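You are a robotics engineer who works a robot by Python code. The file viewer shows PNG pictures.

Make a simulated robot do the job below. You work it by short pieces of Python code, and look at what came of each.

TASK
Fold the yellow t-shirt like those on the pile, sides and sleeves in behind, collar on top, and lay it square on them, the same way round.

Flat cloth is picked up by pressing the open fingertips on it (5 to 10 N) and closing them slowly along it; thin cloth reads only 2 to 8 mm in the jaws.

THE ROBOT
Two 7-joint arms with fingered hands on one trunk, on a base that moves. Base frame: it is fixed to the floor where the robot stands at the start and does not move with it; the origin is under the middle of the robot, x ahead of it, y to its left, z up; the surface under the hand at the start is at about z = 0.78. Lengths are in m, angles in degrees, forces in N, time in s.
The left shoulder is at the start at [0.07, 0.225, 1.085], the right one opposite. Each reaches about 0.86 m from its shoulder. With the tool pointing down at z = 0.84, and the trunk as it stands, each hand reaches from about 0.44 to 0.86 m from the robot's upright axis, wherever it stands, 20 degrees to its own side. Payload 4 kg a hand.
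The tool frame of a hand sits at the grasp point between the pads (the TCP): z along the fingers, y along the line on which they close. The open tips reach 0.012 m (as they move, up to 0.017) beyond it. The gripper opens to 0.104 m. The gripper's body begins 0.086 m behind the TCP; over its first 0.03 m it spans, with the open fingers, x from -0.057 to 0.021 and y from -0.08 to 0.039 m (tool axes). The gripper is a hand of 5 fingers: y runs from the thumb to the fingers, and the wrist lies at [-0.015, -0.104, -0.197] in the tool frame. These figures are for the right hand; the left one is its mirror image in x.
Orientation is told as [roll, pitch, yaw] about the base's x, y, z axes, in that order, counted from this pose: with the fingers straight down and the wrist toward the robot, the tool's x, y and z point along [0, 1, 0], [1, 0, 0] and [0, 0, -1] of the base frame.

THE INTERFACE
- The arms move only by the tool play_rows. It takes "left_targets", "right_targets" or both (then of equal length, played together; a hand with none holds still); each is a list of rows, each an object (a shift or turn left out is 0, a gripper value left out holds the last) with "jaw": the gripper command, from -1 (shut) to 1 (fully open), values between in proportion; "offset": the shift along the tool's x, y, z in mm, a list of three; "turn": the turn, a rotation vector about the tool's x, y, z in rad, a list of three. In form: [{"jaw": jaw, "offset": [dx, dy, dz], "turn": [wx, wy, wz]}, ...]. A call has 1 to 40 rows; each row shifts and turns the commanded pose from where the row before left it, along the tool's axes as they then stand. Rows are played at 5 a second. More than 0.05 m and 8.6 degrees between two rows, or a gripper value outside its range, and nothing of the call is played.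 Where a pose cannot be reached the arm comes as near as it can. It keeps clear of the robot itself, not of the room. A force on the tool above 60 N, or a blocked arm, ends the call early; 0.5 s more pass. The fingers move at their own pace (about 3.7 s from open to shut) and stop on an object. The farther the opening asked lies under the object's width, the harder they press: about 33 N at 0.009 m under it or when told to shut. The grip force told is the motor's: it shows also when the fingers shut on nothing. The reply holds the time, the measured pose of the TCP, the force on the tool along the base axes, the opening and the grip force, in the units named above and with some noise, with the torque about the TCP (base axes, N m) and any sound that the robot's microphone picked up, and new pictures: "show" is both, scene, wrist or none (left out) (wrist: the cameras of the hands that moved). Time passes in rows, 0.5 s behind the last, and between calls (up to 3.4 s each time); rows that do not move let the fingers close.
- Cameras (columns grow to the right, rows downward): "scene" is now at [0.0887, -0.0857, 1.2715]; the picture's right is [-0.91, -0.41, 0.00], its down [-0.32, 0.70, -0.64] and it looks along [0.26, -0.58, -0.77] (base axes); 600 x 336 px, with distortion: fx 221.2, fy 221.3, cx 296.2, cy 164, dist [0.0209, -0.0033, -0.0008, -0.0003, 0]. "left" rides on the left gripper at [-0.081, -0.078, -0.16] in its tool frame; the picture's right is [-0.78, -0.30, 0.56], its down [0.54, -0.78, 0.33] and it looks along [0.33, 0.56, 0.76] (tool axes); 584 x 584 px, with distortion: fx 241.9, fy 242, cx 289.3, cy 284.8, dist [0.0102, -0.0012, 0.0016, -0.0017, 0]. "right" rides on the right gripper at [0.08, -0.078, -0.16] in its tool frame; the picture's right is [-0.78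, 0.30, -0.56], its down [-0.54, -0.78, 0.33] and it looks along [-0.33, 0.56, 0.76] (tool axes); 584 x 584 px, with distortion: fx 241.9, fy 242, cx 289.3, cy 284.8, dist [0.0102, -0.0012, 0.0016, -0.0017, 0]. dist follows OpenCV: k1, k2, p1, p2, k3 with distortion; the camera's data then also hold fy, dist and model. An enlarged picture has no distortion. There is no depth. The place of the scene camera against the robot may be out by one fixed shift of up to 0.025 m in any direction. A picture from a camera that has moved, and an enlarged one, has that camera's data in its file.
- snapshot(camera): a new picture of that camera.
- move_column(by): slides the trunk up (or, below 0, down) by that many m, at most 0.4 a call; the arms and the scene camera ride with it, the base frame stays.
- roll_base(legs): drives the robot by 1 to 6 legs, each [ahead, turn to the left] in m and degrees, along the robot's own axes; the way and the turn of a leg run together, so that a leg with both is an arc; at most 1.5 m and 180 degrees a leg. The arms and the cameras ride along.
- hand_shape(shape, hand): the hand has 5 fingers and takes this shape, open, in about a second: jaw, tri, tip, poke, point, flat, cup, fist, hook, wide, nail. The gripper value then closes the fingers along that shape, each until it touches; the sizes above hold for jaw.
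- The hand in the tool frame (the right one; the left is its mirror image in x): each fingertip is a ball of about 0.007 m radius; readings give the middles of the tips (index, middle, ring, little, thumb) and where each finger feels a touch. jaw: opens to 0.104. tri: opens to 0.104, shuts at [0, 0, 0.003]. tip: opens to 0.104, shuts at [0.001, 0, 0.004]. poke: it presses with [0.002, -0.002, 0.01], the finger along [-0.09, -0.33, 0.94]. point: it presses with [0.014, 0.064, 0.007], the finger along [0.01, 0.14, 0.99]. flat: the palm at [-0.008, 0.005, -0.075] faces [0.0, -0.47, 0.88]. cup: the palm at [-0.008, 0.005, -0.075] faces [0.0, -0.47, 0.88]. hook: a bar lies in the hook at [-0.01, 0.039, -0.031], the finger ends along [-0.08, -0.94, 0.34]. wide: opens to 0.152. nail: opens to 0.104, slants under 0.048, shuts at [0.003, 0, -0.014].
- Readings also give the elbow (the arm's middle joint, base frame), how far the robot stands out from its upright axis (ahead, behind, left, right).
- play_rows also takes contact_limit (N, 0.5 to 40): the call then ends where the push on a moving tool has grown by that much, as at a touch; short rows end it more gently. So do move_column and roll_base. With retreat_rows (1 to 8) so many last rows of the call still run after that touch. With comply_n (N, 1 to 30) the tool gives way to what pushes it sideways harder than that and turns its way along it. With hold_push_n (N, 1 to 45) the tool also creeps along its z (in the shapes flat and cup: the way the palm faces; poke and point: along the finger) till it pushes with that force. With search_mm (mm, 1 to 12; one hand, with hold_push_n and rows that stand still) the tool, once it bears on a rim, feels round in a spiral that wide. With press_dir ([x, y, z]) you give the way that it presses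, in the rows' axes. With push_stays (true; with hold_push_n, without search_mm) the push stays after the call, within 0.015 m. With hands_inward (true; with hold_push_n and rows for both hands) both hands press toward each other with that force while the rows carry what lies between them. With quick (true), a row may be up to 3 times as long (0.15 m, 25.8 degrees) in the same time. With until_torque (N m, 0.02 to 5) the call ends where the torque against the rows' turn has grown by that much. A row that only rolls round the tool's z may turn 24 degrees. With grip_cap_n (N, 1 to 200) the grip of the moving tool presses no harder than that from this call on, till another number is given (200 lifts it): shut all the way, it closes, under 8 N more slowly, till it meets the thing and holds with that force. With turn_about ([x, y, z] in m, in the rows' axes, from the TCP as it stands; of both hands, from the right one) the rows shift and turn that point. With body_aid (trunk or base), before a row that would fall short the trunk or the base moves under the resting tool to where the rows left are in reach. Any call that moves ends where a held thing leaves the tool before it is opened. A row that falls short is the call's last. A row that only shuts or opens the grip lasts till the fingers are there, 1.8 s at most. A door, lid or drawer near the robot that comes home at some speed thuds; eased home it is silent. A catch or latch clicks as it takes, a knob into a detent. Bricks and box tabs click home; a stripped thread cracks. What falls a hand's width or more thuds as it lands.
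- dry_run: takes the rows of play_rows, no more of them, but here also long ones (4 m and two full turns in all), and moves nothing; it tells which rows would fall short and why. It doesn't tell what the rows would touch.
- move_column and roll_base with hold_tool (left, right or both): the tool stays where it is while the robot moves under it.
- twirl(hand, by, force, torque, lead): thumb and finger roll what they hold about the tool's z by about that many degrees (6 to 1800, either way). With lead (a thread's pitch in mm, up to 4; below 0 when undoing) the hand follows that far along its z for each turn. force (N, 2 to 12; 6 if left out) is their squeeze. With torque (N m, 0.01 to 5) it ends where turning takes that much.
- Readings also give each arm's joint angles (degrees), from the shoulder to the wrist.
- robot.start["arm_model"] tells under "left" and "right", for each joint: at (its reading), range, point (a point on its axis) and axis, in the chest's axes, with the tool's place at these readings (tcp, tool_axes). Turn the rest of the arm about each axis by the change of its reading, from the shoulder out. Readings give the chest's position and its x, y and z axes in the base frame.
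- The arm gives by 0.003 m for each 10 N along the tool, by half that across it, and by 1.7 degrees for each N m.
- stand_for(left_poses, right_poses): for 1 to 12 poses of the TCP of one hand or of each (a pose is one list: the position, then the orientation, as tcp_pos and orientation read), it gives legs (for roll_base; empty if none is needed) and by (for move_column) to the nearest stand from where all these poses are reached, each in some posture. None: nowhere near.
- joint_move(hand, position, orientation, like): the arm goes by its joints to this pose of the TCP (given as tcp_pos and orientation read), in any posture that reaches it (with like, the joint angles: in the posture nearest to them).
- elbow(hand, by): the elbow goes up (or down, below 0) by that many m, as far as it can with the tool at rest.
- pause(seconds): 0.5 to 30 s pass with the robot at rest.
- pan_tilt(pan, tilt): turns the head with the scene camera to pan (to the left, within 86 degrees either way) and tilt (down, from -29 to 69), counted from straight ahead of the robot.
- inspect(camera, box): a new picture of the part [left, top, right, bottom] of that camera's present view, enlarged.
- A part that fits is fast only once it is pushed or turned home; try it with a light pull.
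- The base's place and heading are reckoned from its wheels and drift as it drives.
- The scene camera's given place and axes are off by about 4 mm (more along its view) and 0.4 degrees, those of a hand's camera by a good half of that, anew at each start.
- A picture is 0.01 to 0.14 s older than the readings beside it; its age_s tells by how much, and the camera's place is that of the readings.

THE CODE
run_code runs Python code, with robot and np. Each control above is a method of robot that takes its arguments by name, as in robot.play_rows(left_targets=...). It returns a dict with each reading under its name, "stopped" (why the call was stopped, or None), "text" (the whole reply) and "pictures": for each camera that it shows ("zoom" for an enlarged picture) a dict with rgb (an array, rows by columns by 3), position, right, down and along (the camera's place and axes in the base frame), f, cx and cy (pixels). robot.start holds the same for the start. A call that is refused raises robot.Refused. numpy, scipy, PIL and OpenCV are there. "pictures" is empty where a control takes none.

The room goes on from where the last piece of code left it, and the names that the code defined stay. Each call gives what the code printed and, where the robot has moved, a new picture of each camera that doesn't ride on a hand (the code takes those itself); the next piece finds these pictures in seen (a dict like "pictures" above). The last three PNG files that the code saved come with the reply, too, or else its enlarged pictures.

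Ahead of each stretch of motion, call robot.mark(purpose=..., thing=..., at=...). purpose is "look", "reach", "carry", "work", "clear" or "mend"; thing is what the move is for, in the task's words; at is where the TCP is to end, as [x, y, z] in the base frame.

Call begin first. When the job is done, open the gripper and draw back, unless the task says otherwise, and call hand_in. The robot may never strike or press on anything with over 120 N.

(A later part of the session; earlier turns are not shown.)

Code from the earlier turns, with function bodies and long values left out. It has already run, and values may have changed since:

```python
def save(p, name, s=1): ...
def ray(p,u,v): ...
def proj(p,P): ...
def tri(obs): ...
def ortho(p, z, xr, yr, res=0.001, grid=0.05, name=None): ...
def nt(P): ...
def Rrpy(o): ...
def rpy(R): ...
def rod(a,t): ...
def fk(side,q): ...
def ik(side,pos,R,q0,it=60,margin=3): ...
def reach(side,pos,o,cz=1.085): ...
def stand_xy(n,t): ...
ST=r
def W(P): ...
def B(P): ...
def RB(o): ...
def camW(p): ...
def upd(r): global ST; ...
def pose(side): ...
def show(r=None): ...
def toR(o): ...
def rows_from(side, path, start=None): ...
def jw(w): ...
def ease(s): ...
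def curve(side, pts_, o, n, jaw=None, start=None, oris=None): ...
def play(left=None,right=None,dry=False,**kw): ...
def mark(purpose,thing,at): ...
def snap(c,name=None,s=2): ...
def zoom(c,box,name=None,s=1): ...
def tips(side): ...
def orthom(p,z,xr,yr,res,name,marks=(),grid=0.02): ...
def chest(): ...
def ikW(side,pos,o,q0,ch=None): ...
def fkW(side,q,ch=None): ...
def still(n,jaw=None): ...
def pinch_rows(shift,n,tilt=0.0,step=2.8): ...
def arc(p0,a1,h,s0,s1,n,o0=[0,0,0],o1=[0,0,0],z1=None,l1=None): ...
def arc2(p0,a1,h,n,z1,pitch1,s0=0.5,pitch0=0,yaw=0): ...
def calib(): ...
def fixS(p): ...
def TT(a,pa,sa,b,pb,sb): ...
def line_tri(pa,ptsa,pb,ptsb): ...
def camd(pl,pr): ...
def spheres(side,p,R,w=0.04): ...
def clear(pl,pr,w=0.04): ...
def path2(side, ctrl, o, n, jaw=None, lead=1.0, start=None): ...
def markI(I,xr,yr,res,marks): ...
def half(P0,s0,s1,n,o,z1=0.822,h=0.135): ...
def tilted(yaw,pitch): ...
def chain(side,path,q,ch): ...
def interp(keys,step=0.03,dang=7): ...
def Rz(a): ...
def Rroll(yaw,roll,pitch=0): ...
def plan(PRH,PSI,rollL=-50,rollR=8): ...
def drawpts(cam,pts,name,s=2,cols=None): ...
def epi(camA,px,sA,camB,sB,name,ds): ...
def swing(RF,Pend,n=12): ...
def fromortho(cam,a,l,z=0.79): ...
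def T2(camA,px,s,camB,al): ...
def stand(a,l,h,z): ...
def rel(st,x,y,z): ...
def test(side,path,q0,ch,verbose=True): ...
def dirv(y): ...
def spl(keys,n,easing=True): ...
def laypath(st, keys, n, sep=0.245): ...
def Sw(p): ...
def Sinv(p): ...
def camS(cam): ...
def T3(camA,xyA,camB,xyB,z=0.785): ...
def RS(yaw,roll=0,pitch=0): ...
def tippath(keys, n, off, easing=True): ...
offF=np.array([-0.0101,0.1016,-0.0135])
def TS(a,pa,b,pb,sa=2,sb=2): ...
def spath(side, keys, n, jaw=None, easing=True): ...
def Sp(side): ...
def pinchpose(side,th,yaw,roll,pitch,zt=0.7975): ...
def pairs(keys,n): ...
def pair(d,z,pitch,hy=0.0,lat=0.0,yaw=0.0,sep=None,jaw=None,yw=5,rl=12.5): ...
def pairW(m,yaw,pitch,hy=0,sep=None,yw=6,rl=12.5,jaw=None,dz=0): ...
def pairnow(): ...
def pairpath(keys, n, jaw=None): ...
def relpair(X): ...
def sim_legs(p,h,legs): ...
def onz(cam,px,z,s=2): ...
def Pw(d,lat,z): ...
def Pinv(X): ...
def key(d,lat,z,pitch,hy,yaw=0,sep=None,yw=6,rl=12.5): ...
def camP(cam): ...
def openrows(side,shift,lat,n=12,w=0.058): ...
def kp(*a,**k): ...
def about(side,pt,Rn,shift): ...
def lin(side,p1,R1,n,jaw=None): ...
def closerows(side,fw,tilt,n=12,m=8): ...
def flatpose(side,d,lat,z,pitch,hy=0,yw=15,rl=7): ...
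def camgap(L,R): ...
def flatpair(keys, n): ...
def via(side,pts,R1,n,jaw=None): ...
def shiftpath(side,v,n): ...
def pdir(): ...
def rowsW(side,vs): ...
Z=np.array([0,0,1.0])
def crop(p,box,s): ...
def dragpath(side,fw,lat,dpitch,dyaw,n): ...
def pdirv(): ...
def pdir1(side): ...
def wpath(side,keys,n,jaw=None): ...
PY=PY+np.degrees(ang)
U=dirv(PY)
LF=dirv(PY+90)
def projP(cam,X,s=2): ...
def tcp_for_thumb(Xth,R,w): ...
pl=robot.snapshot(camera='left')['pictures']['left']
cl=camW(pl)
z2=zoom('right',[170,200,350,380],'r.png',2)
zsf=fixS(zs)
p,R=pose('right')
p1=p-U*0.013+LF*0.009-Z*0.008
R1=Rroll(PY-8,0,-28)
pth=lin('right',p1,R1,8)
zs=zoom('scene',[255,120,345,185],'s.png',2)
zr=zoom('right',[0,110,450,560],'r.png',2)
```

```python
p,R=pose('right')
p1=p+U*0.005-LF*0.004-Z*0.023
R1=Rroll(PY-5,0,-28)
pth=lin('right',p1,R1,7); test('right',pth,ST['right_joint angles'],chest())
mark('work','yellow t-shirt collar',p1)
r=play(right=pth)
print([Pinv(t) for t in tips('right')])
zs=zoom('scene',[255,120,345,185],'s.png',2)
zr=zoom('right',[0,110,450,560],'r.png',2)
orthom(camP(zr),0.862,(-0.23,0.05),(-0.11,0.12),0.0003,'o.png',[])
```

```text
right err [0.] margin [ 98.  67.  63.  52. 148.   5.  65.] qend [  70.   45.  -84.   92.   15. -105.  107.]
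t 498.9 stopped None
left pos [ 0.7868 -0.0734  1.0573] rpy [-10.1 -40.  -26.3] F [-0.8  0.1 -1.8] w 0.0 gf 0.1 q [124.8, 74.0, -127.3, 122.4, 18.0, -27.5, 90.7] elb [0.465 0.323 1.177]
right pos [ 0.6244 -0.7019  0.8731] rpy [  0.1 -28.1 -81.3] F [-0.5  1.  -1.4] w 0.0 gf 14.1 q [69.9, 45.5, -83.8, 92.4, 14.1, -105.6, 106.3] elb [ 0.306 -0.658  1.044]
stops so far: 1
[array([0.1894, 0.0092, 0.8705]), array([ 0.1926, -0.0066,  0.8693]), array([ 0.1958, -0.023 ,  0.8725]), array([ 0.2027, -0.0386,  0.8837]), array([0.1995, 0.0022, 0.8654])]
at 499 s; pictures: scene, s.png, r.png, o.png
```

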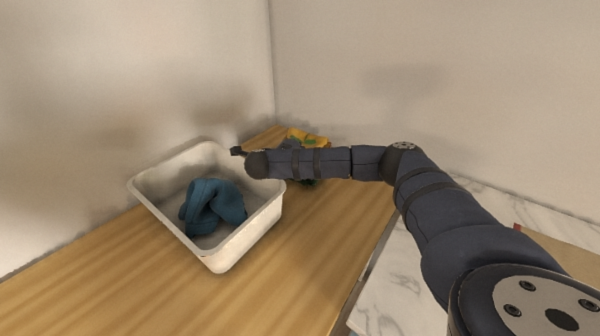

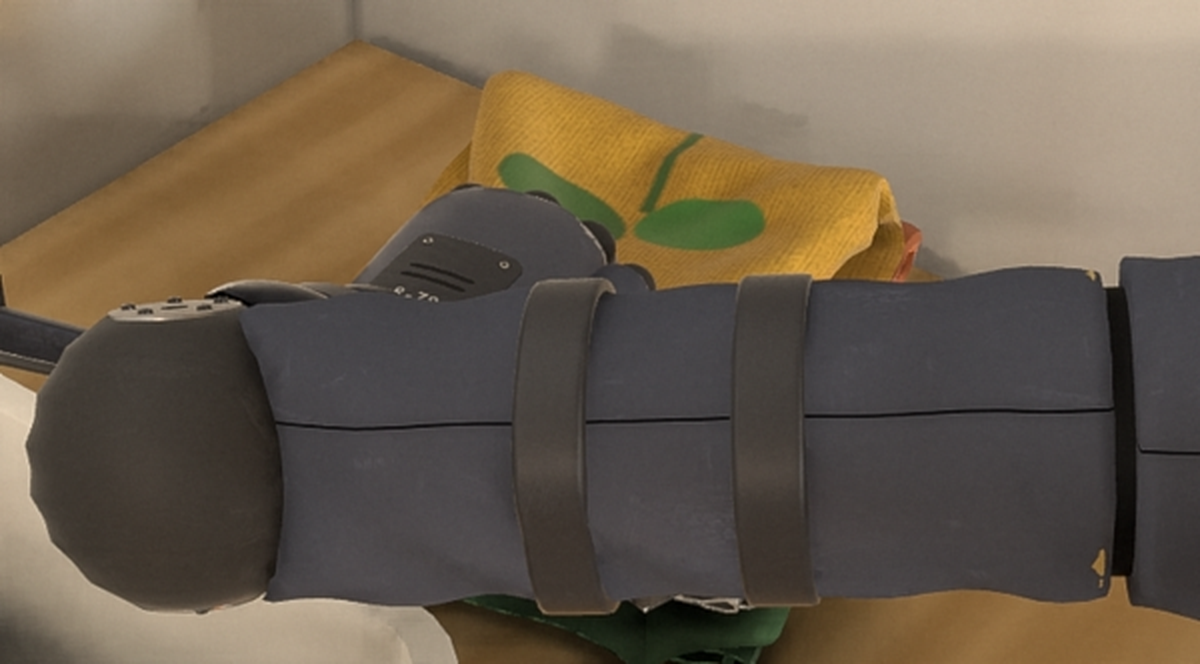

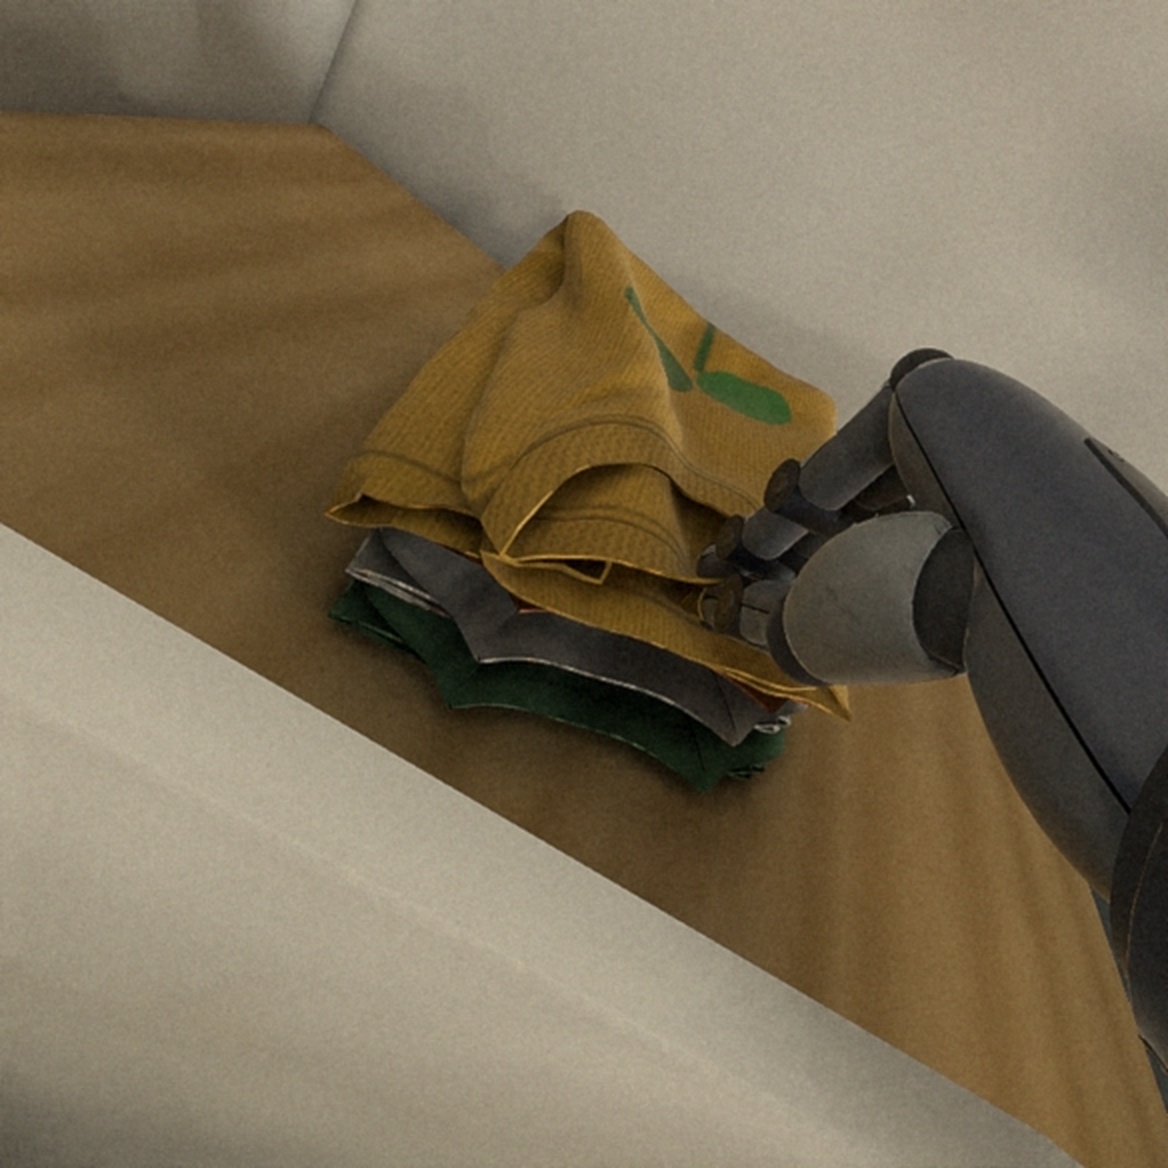

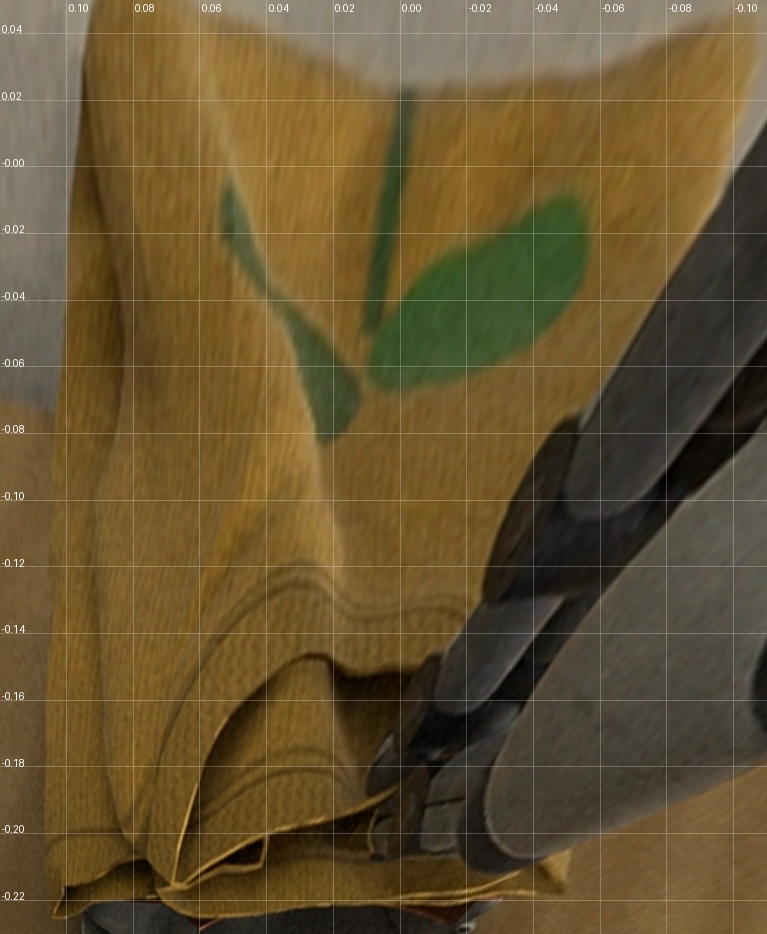

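```python
p,R=pose('right')
p1=p+U*0.003-LF*0.010
mark('work','yellow t-shirt collar',p1)
r=play(right=lin('right',p1,Rroll(PY-3,0,-28),4))
p,R=pose('right')
pE=Pw(0.165,-0.01,0.965)
mark('clear','yellow t-shirt collar',pE)
pth=[(p+Z*0.001,R,jw(0.02)),(p+Z*0.002-U*0.001,R,jw(0.02)),(p+Z*0.004-U*0.004,R,jw(0.02))]
k=[tuple(p+Z*0.004-U*0.004)+(PY-3,0,-28),tuple(p+Z*0.016-U*0.012)+(PY-2,0,-26),tuple(p+Z*0.05-U*0.006)+(PY+2,0,-16),tuple(pE)+(PY+8,0,0)]
pth+=[(np.array(v[:3]),Rroll(v[3],v[4],v[5]),jw(0.03)) for v in spl(k,11)]
test('right',pth,ST['right_joint angles'],chest())
r=play(right=pth)
zs=zoom('scene',[240,115,360,190],'s.png',2)
zr=zoom('right',[0,110,450,560],'r.png',2)
orthom(camP(zr),0.862,(-0.23,0.05),(-0.11,0.12),0.0003,'o.png',[])
```

```text
t 500.0 stopped None
left pos [ 0.7867 -0.0735  1.0573] rpy [-10.1 -40.  -26.3] F [-0.9 -0.  -1.9] w 0.0 gf 0.0 q [124.8, 74.0, -127.3, 122.4, 18.0, -27.5, 90.7] elb [0.465 0.323 1.177]
right pos [ 0.6155 -0.7079  0.8733] rpy [ -0.  -28.1 -79.3] F [ 0.4  2.  -2. ] w 0.0 gf 14.8 q [69.4, 48.3, -83.8, 95.3, 13.7, -103.8, 105.7] elb [ 0.292 -0.666  1.046]
stops so far: 1
right err [0.] margin [ 90.  71.  63.  45. 117.  10.  66.] qend [ 80.  56. -69.  87.  47. -94.  75.]
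t 503.3 stopped None
left pos [ 0.7868 -0.0734  1.0572] rpy [-10.1 -40.  -26.3] F [-0.3 -0.  -1.2] w 0.0 gf 0.0 q [124.6, 74.1, -127.2, 122.4, 17.7, -27.5, 90.9] elb [0.465 0.323 1.177]
right pos [ 0.6186 -0.7335  0.9649] rpy [ -0.    0.4 -68.3] F [-1.   0.7 -0.7] w 0.0288 gf 0.1 q [80.1, 55.3, -69.0, 86.2, 47.3, -94.1, 74.8] elb [ 0.265 -0.686  1.099]
stops so far: 1
at 503 s; pictures: scene, s.png, r.png, o.png
```

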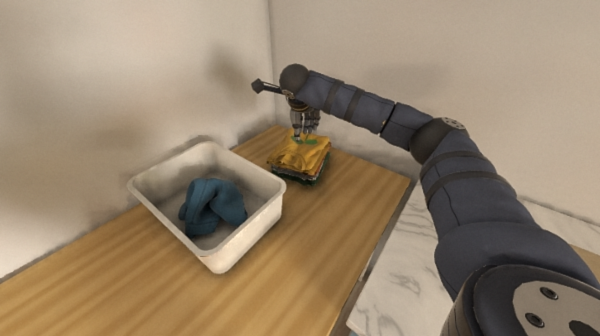

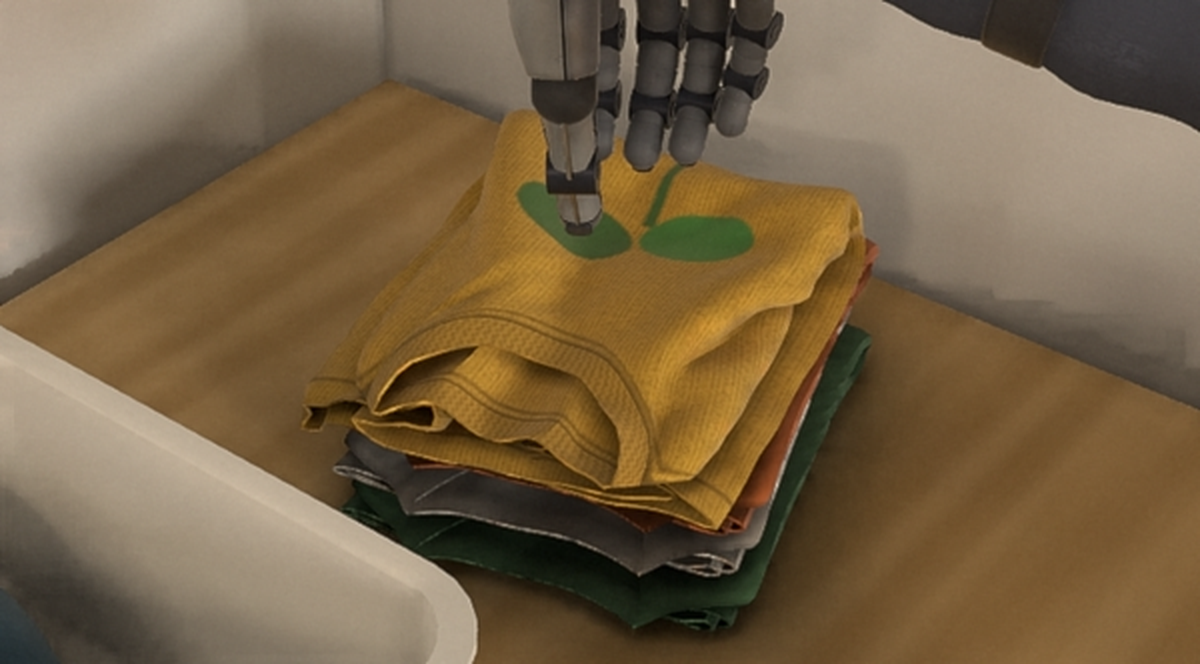

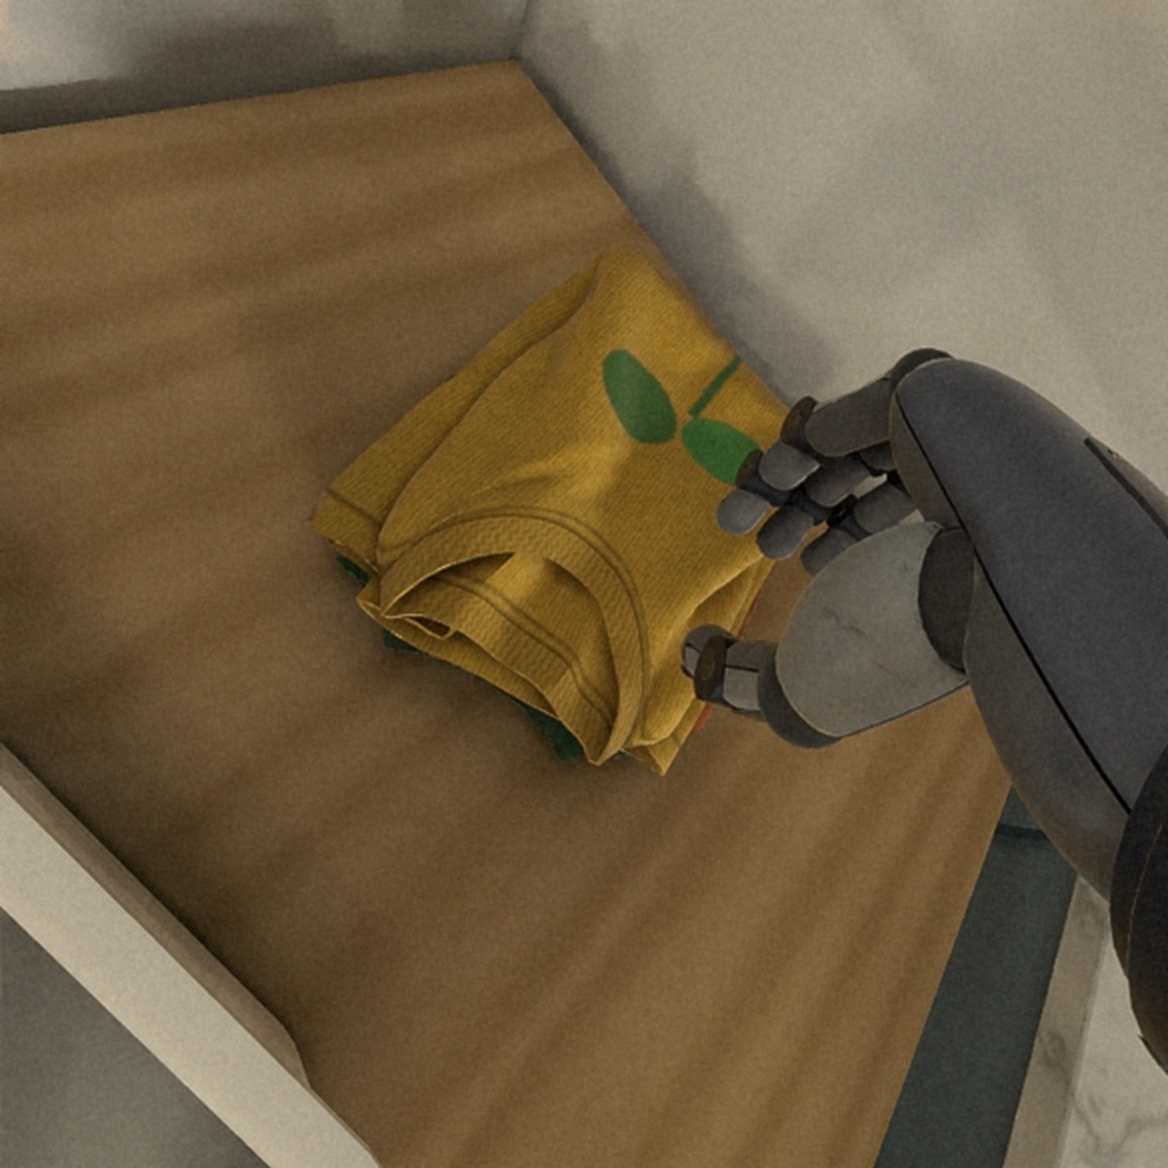

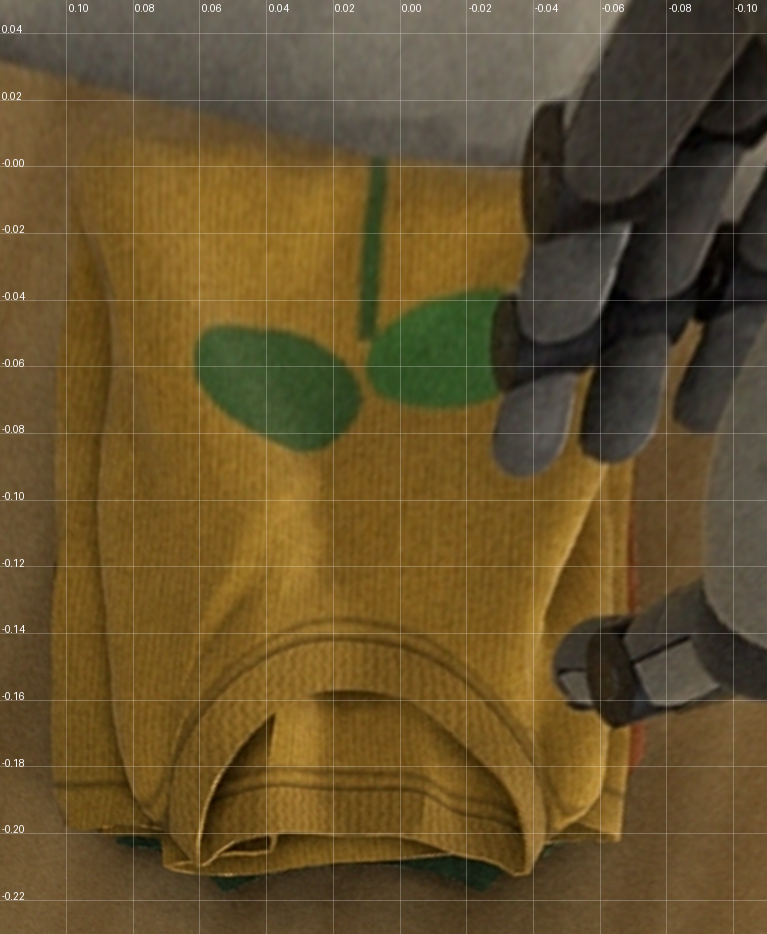

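```python
z1=zoom('scene',[262,122,342,182],'s.png',2)
z2=zoom('right',[105,190,335,420],'r.png',2)
print(z1['rgb'].shape)
```

```text
(332, 600, 3)
at 503 s; pictures: s.png, r.png
```

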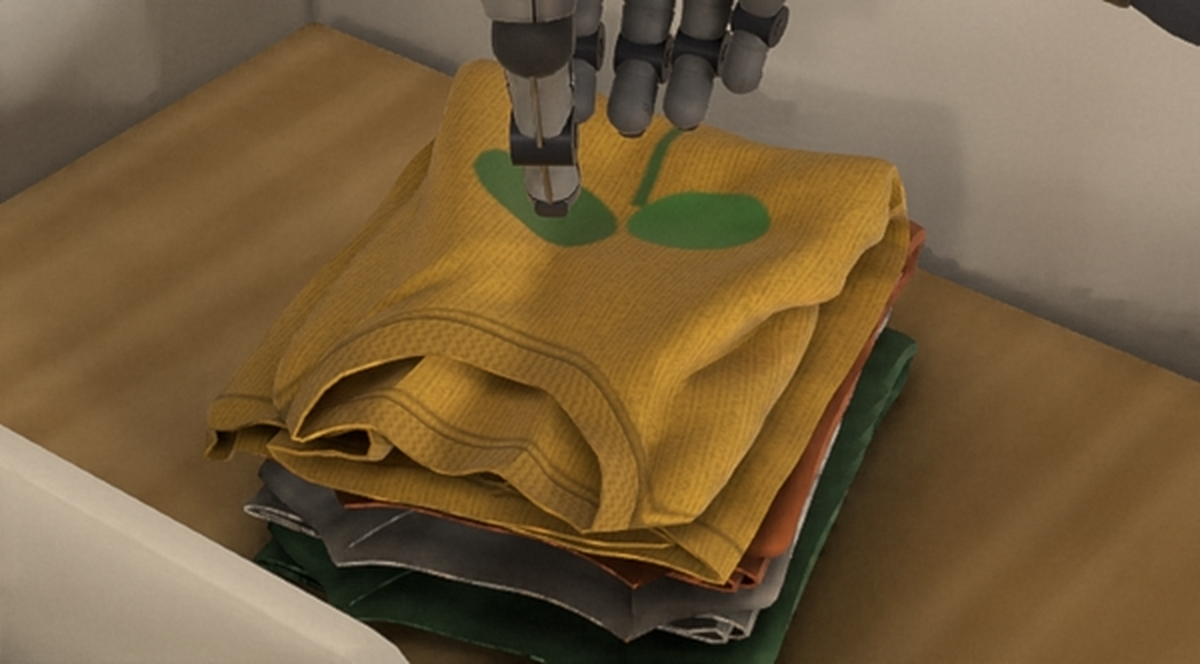

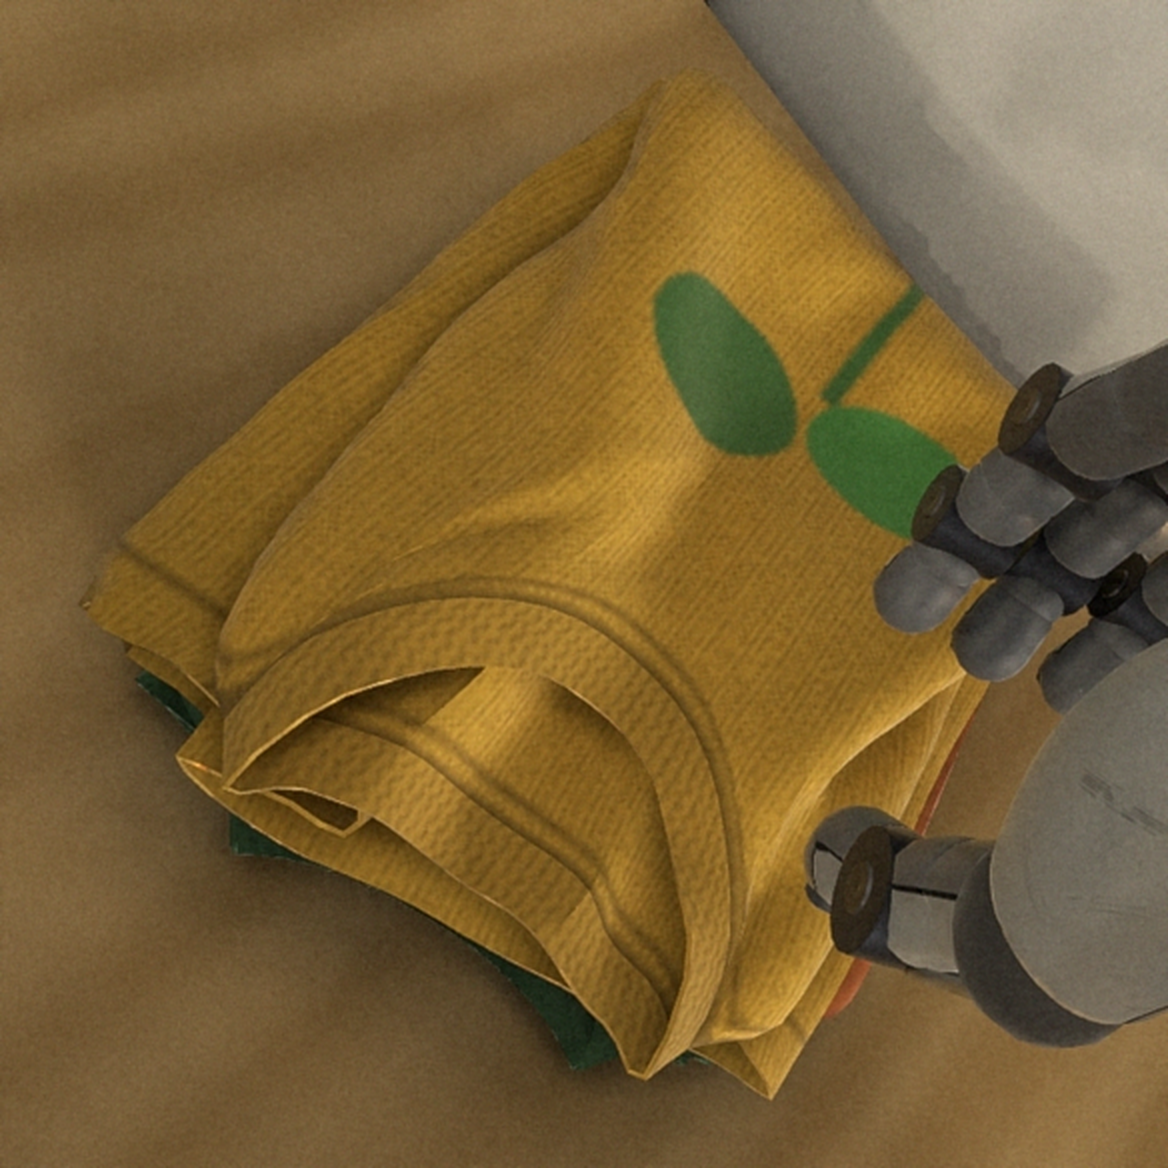

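```python
z1f=fixS(z1)
P={'Lneck':((293,440),(227,788)),'Rneck':((592,532),(643,1078)),'hemR':((725,583),(771,1099)),'hemL':((207,457),(83,604)),'Rsh':((692,521),(783,1025)),
'stemtip':((638,207),(830,402)),'leafL':((487,152),(680,273)),'foldL':((482,60),(695,72)),'frontband':((425,357),(487,667)),'stemfar':((672,132),(920,292)),'ridgeR':((680,378),(835,780)),'greenRneck':((672,690),(577,1068))}
for k,(a,b) in P.items():
    r=TT(z1f,a,2,z2,b,2); print(k,Pinv(r[0]),r[1])
for z in (0.86,0.87,0.88): print(z,'foldR',Pinv(onz(z1f,(890,163),z)))
print('orange far R',Pinv(onz(z1f,(922,228),0.84)),'orange near R',Pinv(onz(z1f,(780,553),0.835)))
```

```text
Lneck [0.2092 0.0587 0.8664] 0.0019
Rneck [ 0.2103 -0.0401  0.8629] 0.0027
hemR [ 0.1963 -0.0774  0.8435] 0.0031
hemL [0.1898 0.1034 0.8305] 0.0022
Rsh [ 0.1862 -0.0642  0.8567] 0.0013
stemtip [0.0505 0.0075 0.8653] 0.003
leafL [0.0653 0.0582 0.884 ] 0.0032
foldL [0.0064 0.0881 0.8796] 0.0053
frontband [0.1653 0.0355 0.8736] 0.0031
stemfar [0.0106 0.0079 0.8748] 0.0001
ridgeR [ 0.1386 -0.0421  0.8702] 0.0013
greenRneck [ 0.2008 -0.0567  0.7906] 0.0104
0.86 foldR [-0.0231 -0.0637  0.86  ]
0.87 foldR [-0.0078 -0.0674  0.87  ]
0.88 foldR [ 0.0074 -0.071   0.88  ]
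orange far R [-0.0168 -0.0796  0.84  ] orange near R [ 0.1646 -0.0873  0.835 ]
at 503 s; pictures: none, as the robot has not moved
```

```python
T=tips('right')
print('middle',Pinv(T[1]),projP(z1f,T[1]),projP(z2,T[1]))
print('ring',Pinv(T[2]),projP(z1f,T[2]),projP(z2,T[2]))
print('index',Pinv(T[0]),projP(z1f,T[0]),projP(z2,T[0]))
print('thumb',Pinv(T[4]),projP(z1f,T[4]),projP(z2,T[4]))
print('little',Pinv(T[3]),projP(z1f,T[3]),projP(z2,T[3]))
```

```text
middle [ 0.141  -0.0174  0.9609] [606. 119.] [991. 630.]
ring [ 0.1395 -0.034   0.9645] [661. 118.] [1075.  677.]
index [ 0.1436 -0.      0.961 ] [548. 111.] [910. 578.]
thumb [ 0.1871 -0.0128  0.9619] [529. 194.] [854. 851.]
little [ 0.1348 -0.0487  0.9763] [717.  85.] [1189.  692.]
(side, d, lat, z, pitch, hy=0, yw=15, rl=7)
at 503 s; pictures: none, as the robot has not moved
```

```python
P['leafLin']=((617,225),(797,420)); P['leafRin']=((628,225),(807,435)); P['leafLbot']=((570,246),(735,455)); P['bandtop']=((440,310),(480,578))
for k,(a,b) in P.items():
    r=TT(z1f,(a[0]-23,a[1]+5),2,z2,(b[0]-2,b[1]-3),2); print(k,Pinv(r[0]),r[1])
for z in (0.86,0.87,0.88): print(z,'foldR',Pinv(onz(z1f,(890-23,163+5),z)))
print('orange far R',Pinv(onz(z1f,(922-23,228+5),0.84)),'orange near R',Pinv(onz(z1f,(780-23,553+5),0.835)))
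print('grey near L',Pinv(onz(z1f,(245-23,510+5),0.812)),'orange neck L',Pinv(onz(z1f,(345-23,507+5),0.835)),'orange neck R',Pinv(onz(z1f,(635-23,586+5),0.835)))
```

```text
Lneck [0.2108 0.0621 0.8654] 0.0015
Rneck [ 0.2123 -0.0366  0.8632] 0.0005
hemR [ 0.1983 -0.0736  0.844 ] 0.0
hemL [0.1909 0.1074 0.8283] 0.0013
Rsh [ 0.1884 -0.0604  0.8575] 0.0018
stemtip [0.0562 0.0112 0.8685] 0.0003
leafL [0.0706 0.0613 0.8867] 0.0003
foldL [0.0144 0.0904 0.8839] 0.0016
frontband [0.1675 0.0389 0.8737] 0.0004
stemfar [0.0187 0.0116 0.8794] 0.0031
ridgeR [ 0.1417 -0.0382  0.8716] 0.0019
greenRneck [ 0.2025 -0.053   0.7904] 0.007
leafLin [0.0656 0.0151 0.8659] 0.0003
leafRin [0.0681 0.0107 0.8681] 0.0004
leafLbot [0.0882 0.0231 0.8694] 0.0002
bandtop [0.1508 0.047  0.8759] 0.005
0.86 foldR [-0.0167 -0.0571  0.86  ]
0.87 foldR [-0.0016 -0.0609  0.87  ]
0.88 foldR [ 0.0135 -0.0646  0.88  ]
orange far R [-0.0105 -0.0728  0.84  ] orange near R [ 0.1696 -0.0815  0.835 ]
grey near L [0.194  0.0946 0.812 ] orange neck L [0.2029 0.0519 0.835 ] orange neck R [ 0.201  -0.0459  0.835 ]
at 503 s; pictures: none, as the robot has not moved
```

```python
tf=np.array(ST['left_fingertips'])*np.array([-1,1,1]); print(tf,offF)
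def patpose(d,lat,zpad,yaw,pitch):
    R=Rroll(yaw,0,pitch); off=tf[1]
    return Pw(d,lat,zpad+0.007)-R@off,R
for yw,pt in ((PY+76,-27),(PY+65,-27),(PY+85,-27)):
    p,R=patpose(0.03,0.088,0.858,yw,pt)
    print('tips',[Pinv(p+R@t) for t in tf]); print('palm',Pinv(p+R@np.array([-0.008,0.005,-0.075])),'wrist',Pinv(p+R@np.array([-0.015,-0.104,-0.197])),np.round(p+R@np.array([-0.015,-0.104,-0.197]),3),'cam',Pinv(p+R@np.array([0.08,-0.078,-0.16])),'tcp',Pinv(p))
    pth=lin('right',p+Z*0.05,R,14)+[(p+Z*0.025,R,None),(p,R,None)]
    test('right',pth,ST['right_joint angles'],chest())
r=play(right=pth,dry=True)
print('wall',[np.round(Pw(-0.073,-0.06,0),3),np.round(Pw(-0.088,0,0),3)])
```

```text
[[ 0.0128  0.0962 -0.0238]
 [-0.0107  0.1061 -0.0192]
 [-0.0333  0.0978 -0.0234]
 [-0.0556  0.076  -0.0362]
 [ 0.041   0.0572 -0.0467]] [-0.0101  0.1016 -0.0135]
tips [array([0.0554, 0.0831, 0.8646]), array([0.03 , 0.088, 0.865]), array([0.0103, 0.0735, 0.865 ]), array([-0.0052,  0.0436,  0.8665]), array([0.0937, 0.0461, 0.8673])]
palm [ 0.0605 -0.0233  0.8688] wrist [ 0.0906 -0.173   0.928 ] [ 0.477 -0.844  0.928] cam [ 0.1732 -0.1112  0.9069] tcp [0.0611 0.0073 0.7997]
right err [0.] margin [90. 77. 74. 45. 35. 22. 98.] qend [ 48.  54. -49.  47. 129. -32. -70.]
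tips [array([0.0559, 0.088 , 0.8646]), array([0.03 , 0.088, 0.865]), array([0.0134, 0.07  , 0.865 ]), array([0.0039, 0.0377, 0.8665]), array([0.1005, 0.059 , 0.8673])]
palm [ 0.0812 -0.0155  0.8688] wrist [ 0.1393 -0.1566  0.928 ] [ 0.482 -0.793  0.928] cam [ 0.2085 -0.0803  0.9069] tcp [0.076  0.0147 0.7997]
right err [0.] margin [90. 79. 64. 54. 51. 22. 98.] qend [ 53.  61. -68.  63. 113. -10. -35.]
tips [array([0.0544, 0.0792, 0.8646]), array([0.03 , 0.088, 0.865]), array([0.0083, 0.0768, 0.865 ]), array([-0.0117,  0.0497,  0.8665]), array([0.0864, 0.0367, 0.8673])]
palm [ 0.0427 -0.0267  0.8688] wrist [ 0.0491 -0.1793  0.928 ] [ 0.481 -0.886  0.928] cam [ 0.1402 -0.1312  0.9069] tcp [0.0481 0.0034 0.7997]
right err [0.] margin [90. 67. 77. 16. 34. 22. 83.] qend [ 59.  44. -45.  18. 130. -54. -89.]
every row is in reach
right fingertips at the last pose, as now bent (base frame): [[0.155, -1.37, 0.806], [0.151, -1.387, 0.806], [0.145, -1.402, 0.81], [0.137, -1.416, 0.822], [0.114, -1.366, 0.787]]
wall [array([ 0.626, -0.977,  0.   ]), array([ 0.688, -0.977,  0.   ])]
at 503 s; pictures: scene
```

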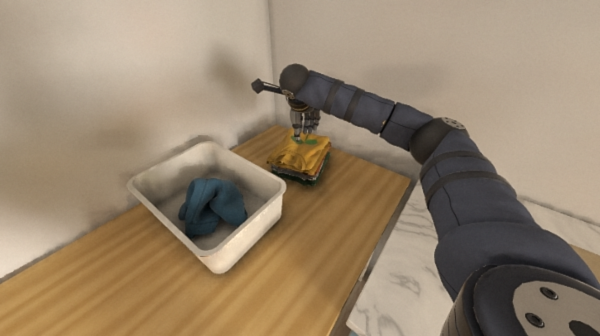

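```python
pP,RP=patpose(0.032,0.086,0.858,PY+58,-25)
print('wrist',Pinv(pP+RP@np.array([-0.015,-0.104,-0.197])),'cam',Pinv(pP+RP@np.array([0.08,-0.078,-0.16])))
mark('reach','yellow t-shirt',pP+Z*0.04)
r=upd(robot.hand_shape(shape='flat',hand='right'))
pth=lin('right',pP+Z*0.04,RP,13)
test('right',pth,ST['right_joint angles'],chest())
tf=np.array(ST['right_fingertips']); print(tf)
print('lowest',[round(float(min((p+R@t)[2] for t in tf)),3) for p,R,_ in pth],'min l',round(float(min(min((p+R@t)[1] for t in tf) for p,R,_ in pth)),3))
r=play(right=pth)
print([Pinv(t) for t in tips('right')])
zs=zoom('scene',[240,115,360,190],'s.png',2)
zr=zoom('right',[0,0,584,584],'r.png',2)
```

```text
wrist [ 0.1691 -0.1415  0.9373] cam [ 0.2289 -0.0579  0.9148]
right err [0.] margin [ 90.  79.  68.  54. 116.  22.  98.] qend [ 63.  66. -79.  75.  48. -16.  39.]
[[ 0.0118  0.0941 -0.022 ]
 [-0.0099  0.1003 -0.0122]
 [-0.0324  0.0947 -0.0204]
 [-0.054   0.071  -0.0305]
 [ 0.0449  0.0541 -0.0465]]
lowest [0.975, 0.971, 0.966, 0.958, 0.95, 0.941, 0.932, 0.923, 0.915, 0.907, 0.902, 0.898, 0.896] min l -0.87
t 507.3 stopped None
left pos [ 0.7867 -0.0733  1.0573] rpy [-10.1 -40.  -26.3] F [-0.2 -0.7 -1.3] w 0.0 gf 0.0 q [124.9, 74.0, -127.3, 122.4, 18.1, -27.5, 90.6] elb [0.465 0.323 1.177]
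right pos [ 0.662  -0.8021  0.843 ] rpy [ -0.2 -25.  -18. ] F [ 0.3 -0.4 -0.7] w 0.0 gf 0.1 q [64.2, 66.0, -79.7, 75.0, 48.6, -15.6, 38.3] elb [ 0.196 -0.699  1.063]
stops so far: 1
[array([0.0584, 0.089 , 0.9046]), array([0.0323, 0.0849, 0.9062]), array([0.0195, 0.0669, 0.9065]), array([0.013 , 0.0326, 0.9078]), array([0.1066, 0.0657, 0.9094])]
at 507 s; pictures: scene, s.png, r.png
```

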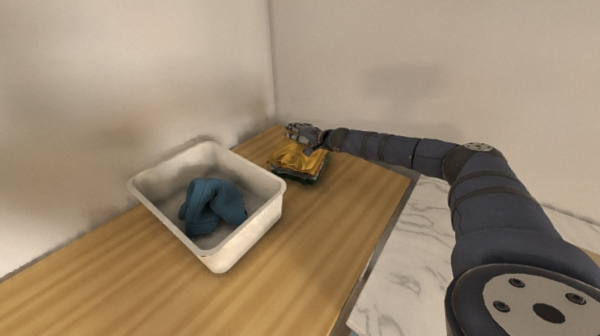

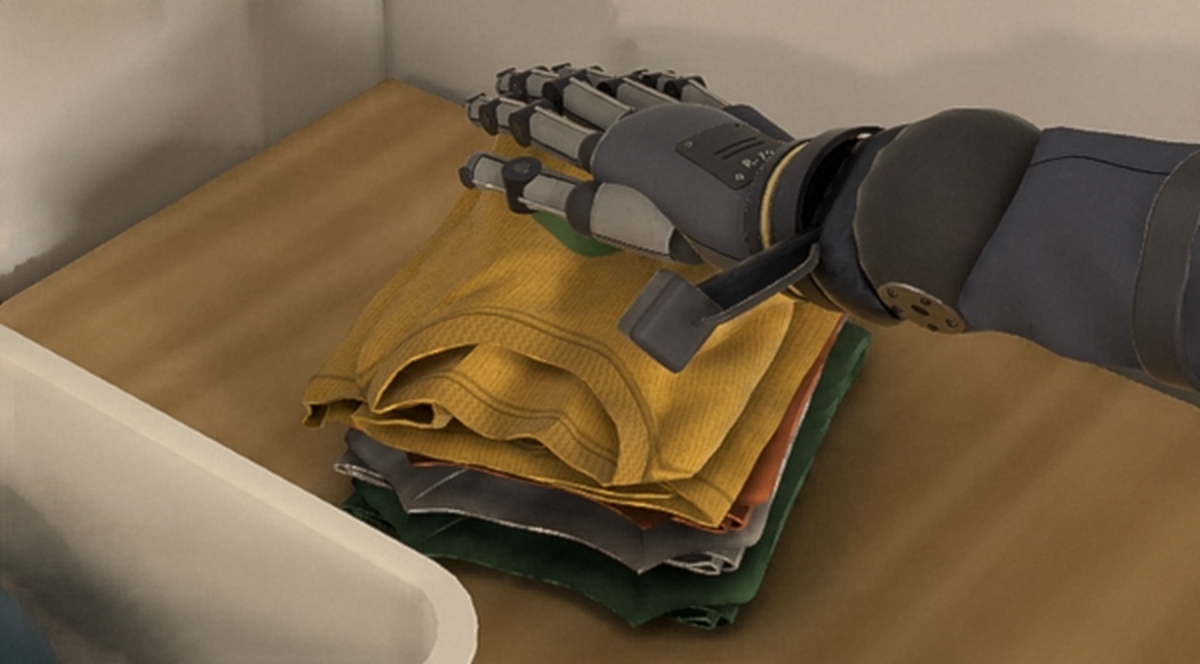

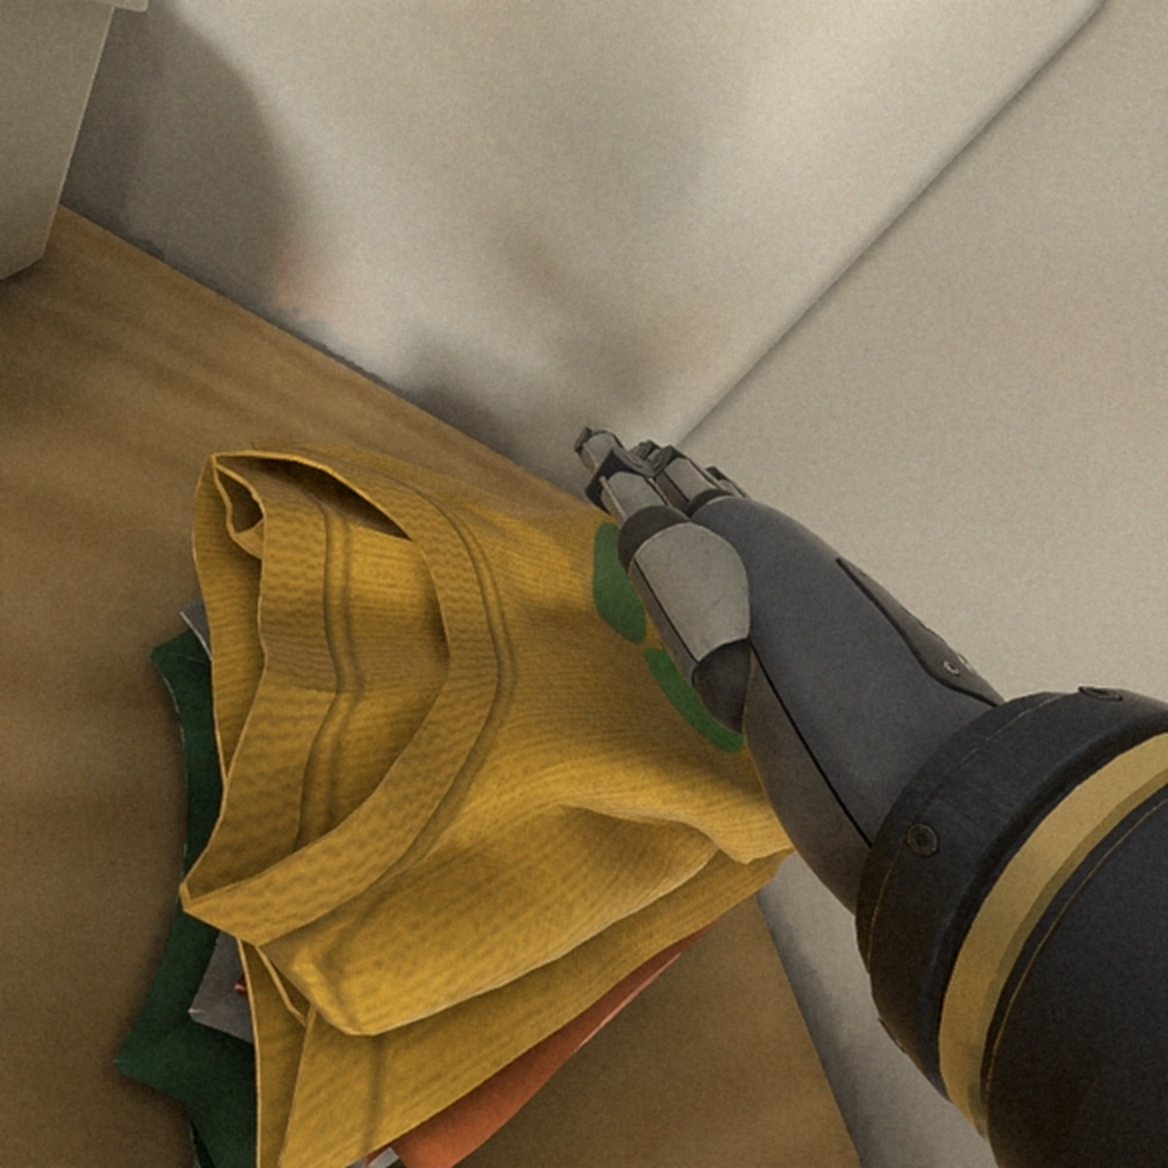

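```python
p,R=pose('right')
mark('work','yellow t-shirt',p-Z*0.042)
r=upd(robot.play_rows(right_targets=rowsW('right',[-Z*0.005]*7+[-Z*0.004,-Z*0.003]),contact_limit=6)); show(r)
print([Pinv(t) for t in tips('right')])
zs=zoom('scene',[240,115,360,190],'s.png',2)
```

```text
t 509.6 stopped None
left pos [ 0.7866 -0.0731  1.0574] rpy [-10.1 -40.  -26.3] F [-0.2 -0.6 -1.3] w 0.0 gf 0.1 q [124.9, 74.0, -127.3, 122.4, 18.1, -27.5, 90.6] elb [0.465 0.323 1.177]
right pos [ 0.6623 -0.8031  0.8023] rpy [ -0.1 -25.1 -18.1] F [-0.3 -0.   0.6] w 0.0 gf 0.0 q [57.4, 62.8, -75.6, 70.6, 42.1, -11.8, 42.2] elb [ 0.203 -0.693  1.04 ]
stops so far: 1
[array([0.057 , 0.0878, 0.8661]), array([0.0311, 0.0847, 0.8656]), array([0.0183, 0.0668, 0.8659]), array([0.0118, 0.0324, 0.8671]), array([0.1041, 0.0642, 0.8685])]
at 510 s; pictures: scene, s.png
```

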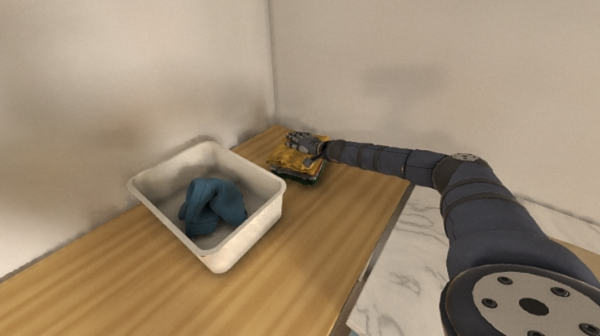

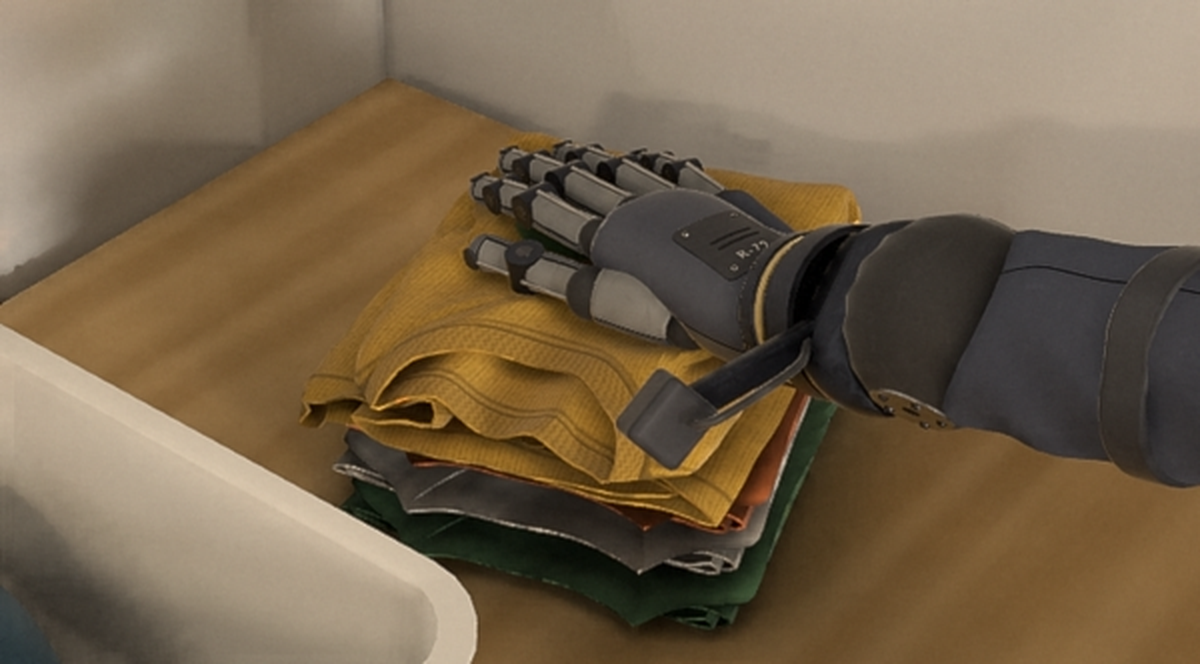

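```python
r=upd(robot.play_rows(right_targets=rowsW('right',[-Z*0.003,-Z*0.002]),contact_limit=5)); show(r)
p,R=pose('right')
pE=Pw(0.17,-0.09,1.0)
mark('clear','yellow t-shirt',pE)
pth=wpath('right',[tuple(p+Z*0.035)+(PY+58,0,-25),tuple(p+Z*0.10-U*0.02-LF*0.02)+(PY+50,0,-20),tuple(pE)+(PY+22,0,-2)],14)
tf=np.array(ST['right_fingertips'])
print('lowest',[round(float(min((p_+R_@t)[2] for t in tf)),3) for p_,R_,_ in pth]); test('right',pth,ST['right_joint angles'],chest())
r=play(right=pth)
z1=zoom('scene',[262,122,342,182],'s.png',2)
zr=zoom('right',[0,110,450,560],'r.png',2)
orthom(camP(zr),0.862,(-0.23,0.05),(-0.11,0.12),0.0003,'o.png',[])
```

```text
t 511.6 stopped None
left pos [ 0.7864 -0.0731  1.0575] rpy [-10.1 -40.  -26.3] F [-0.2 -0.5 -1.3] w 0.0 gf 0.0 q [124.9, 74.0, -127.3, 122.4, 18.1, -27.5, 90.6] elb [0.465 0.323 1.177]
right pos [ 0.6625 -0.8025  0.7981] rpy [ -0.1 -25.3 -18.2] F [-1.5 -0.5  2.3] w 0.0 gf 0.0 q [56.3, 62.4, -74.6, 70.1, 40.9, -11.6, 42.9] elb [ 0.204 -0.691  1.036]
stops so far: 1
lowest [0.871, 0.884, 0.9, 0.917, 0.935, 0.951, 0.966, 0.98, 0.992, 1.003, 1.011, 1.017, 1.021, 1.023]
right err [0.] margin [ 88.  73.  68.  41. 108.  28. 109.] qend [ 82.  74. -68. 103.  56. -87.  63.]
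t 515.2 stopped None
left pos [ 0.7868 -0.0734  1.0573] rpy [-10.1 -40.  -26.3] F [-0.3 -1.  -1.8] w 0.0 gf 0.0 q [125.1, 74.0, -127.3, 122.4, 18.4, -27.5, 90.4] elb [0.465 0.323 1.176]
right pos [ 0.5393 -0.748   0.9994] rpy [  0.1  -2.  -54. ] F [ 0.  -0.5 -0.6] w 0.0 gf 0.1 q [82.7, 73.9, -69.2, 102.9, 56.1, -86.2, 62.5] elb [ 0.163 -0.708  1.118]
stops so far: 1
at 515 s; pictures: scene, s.png, r.png, o.png
```

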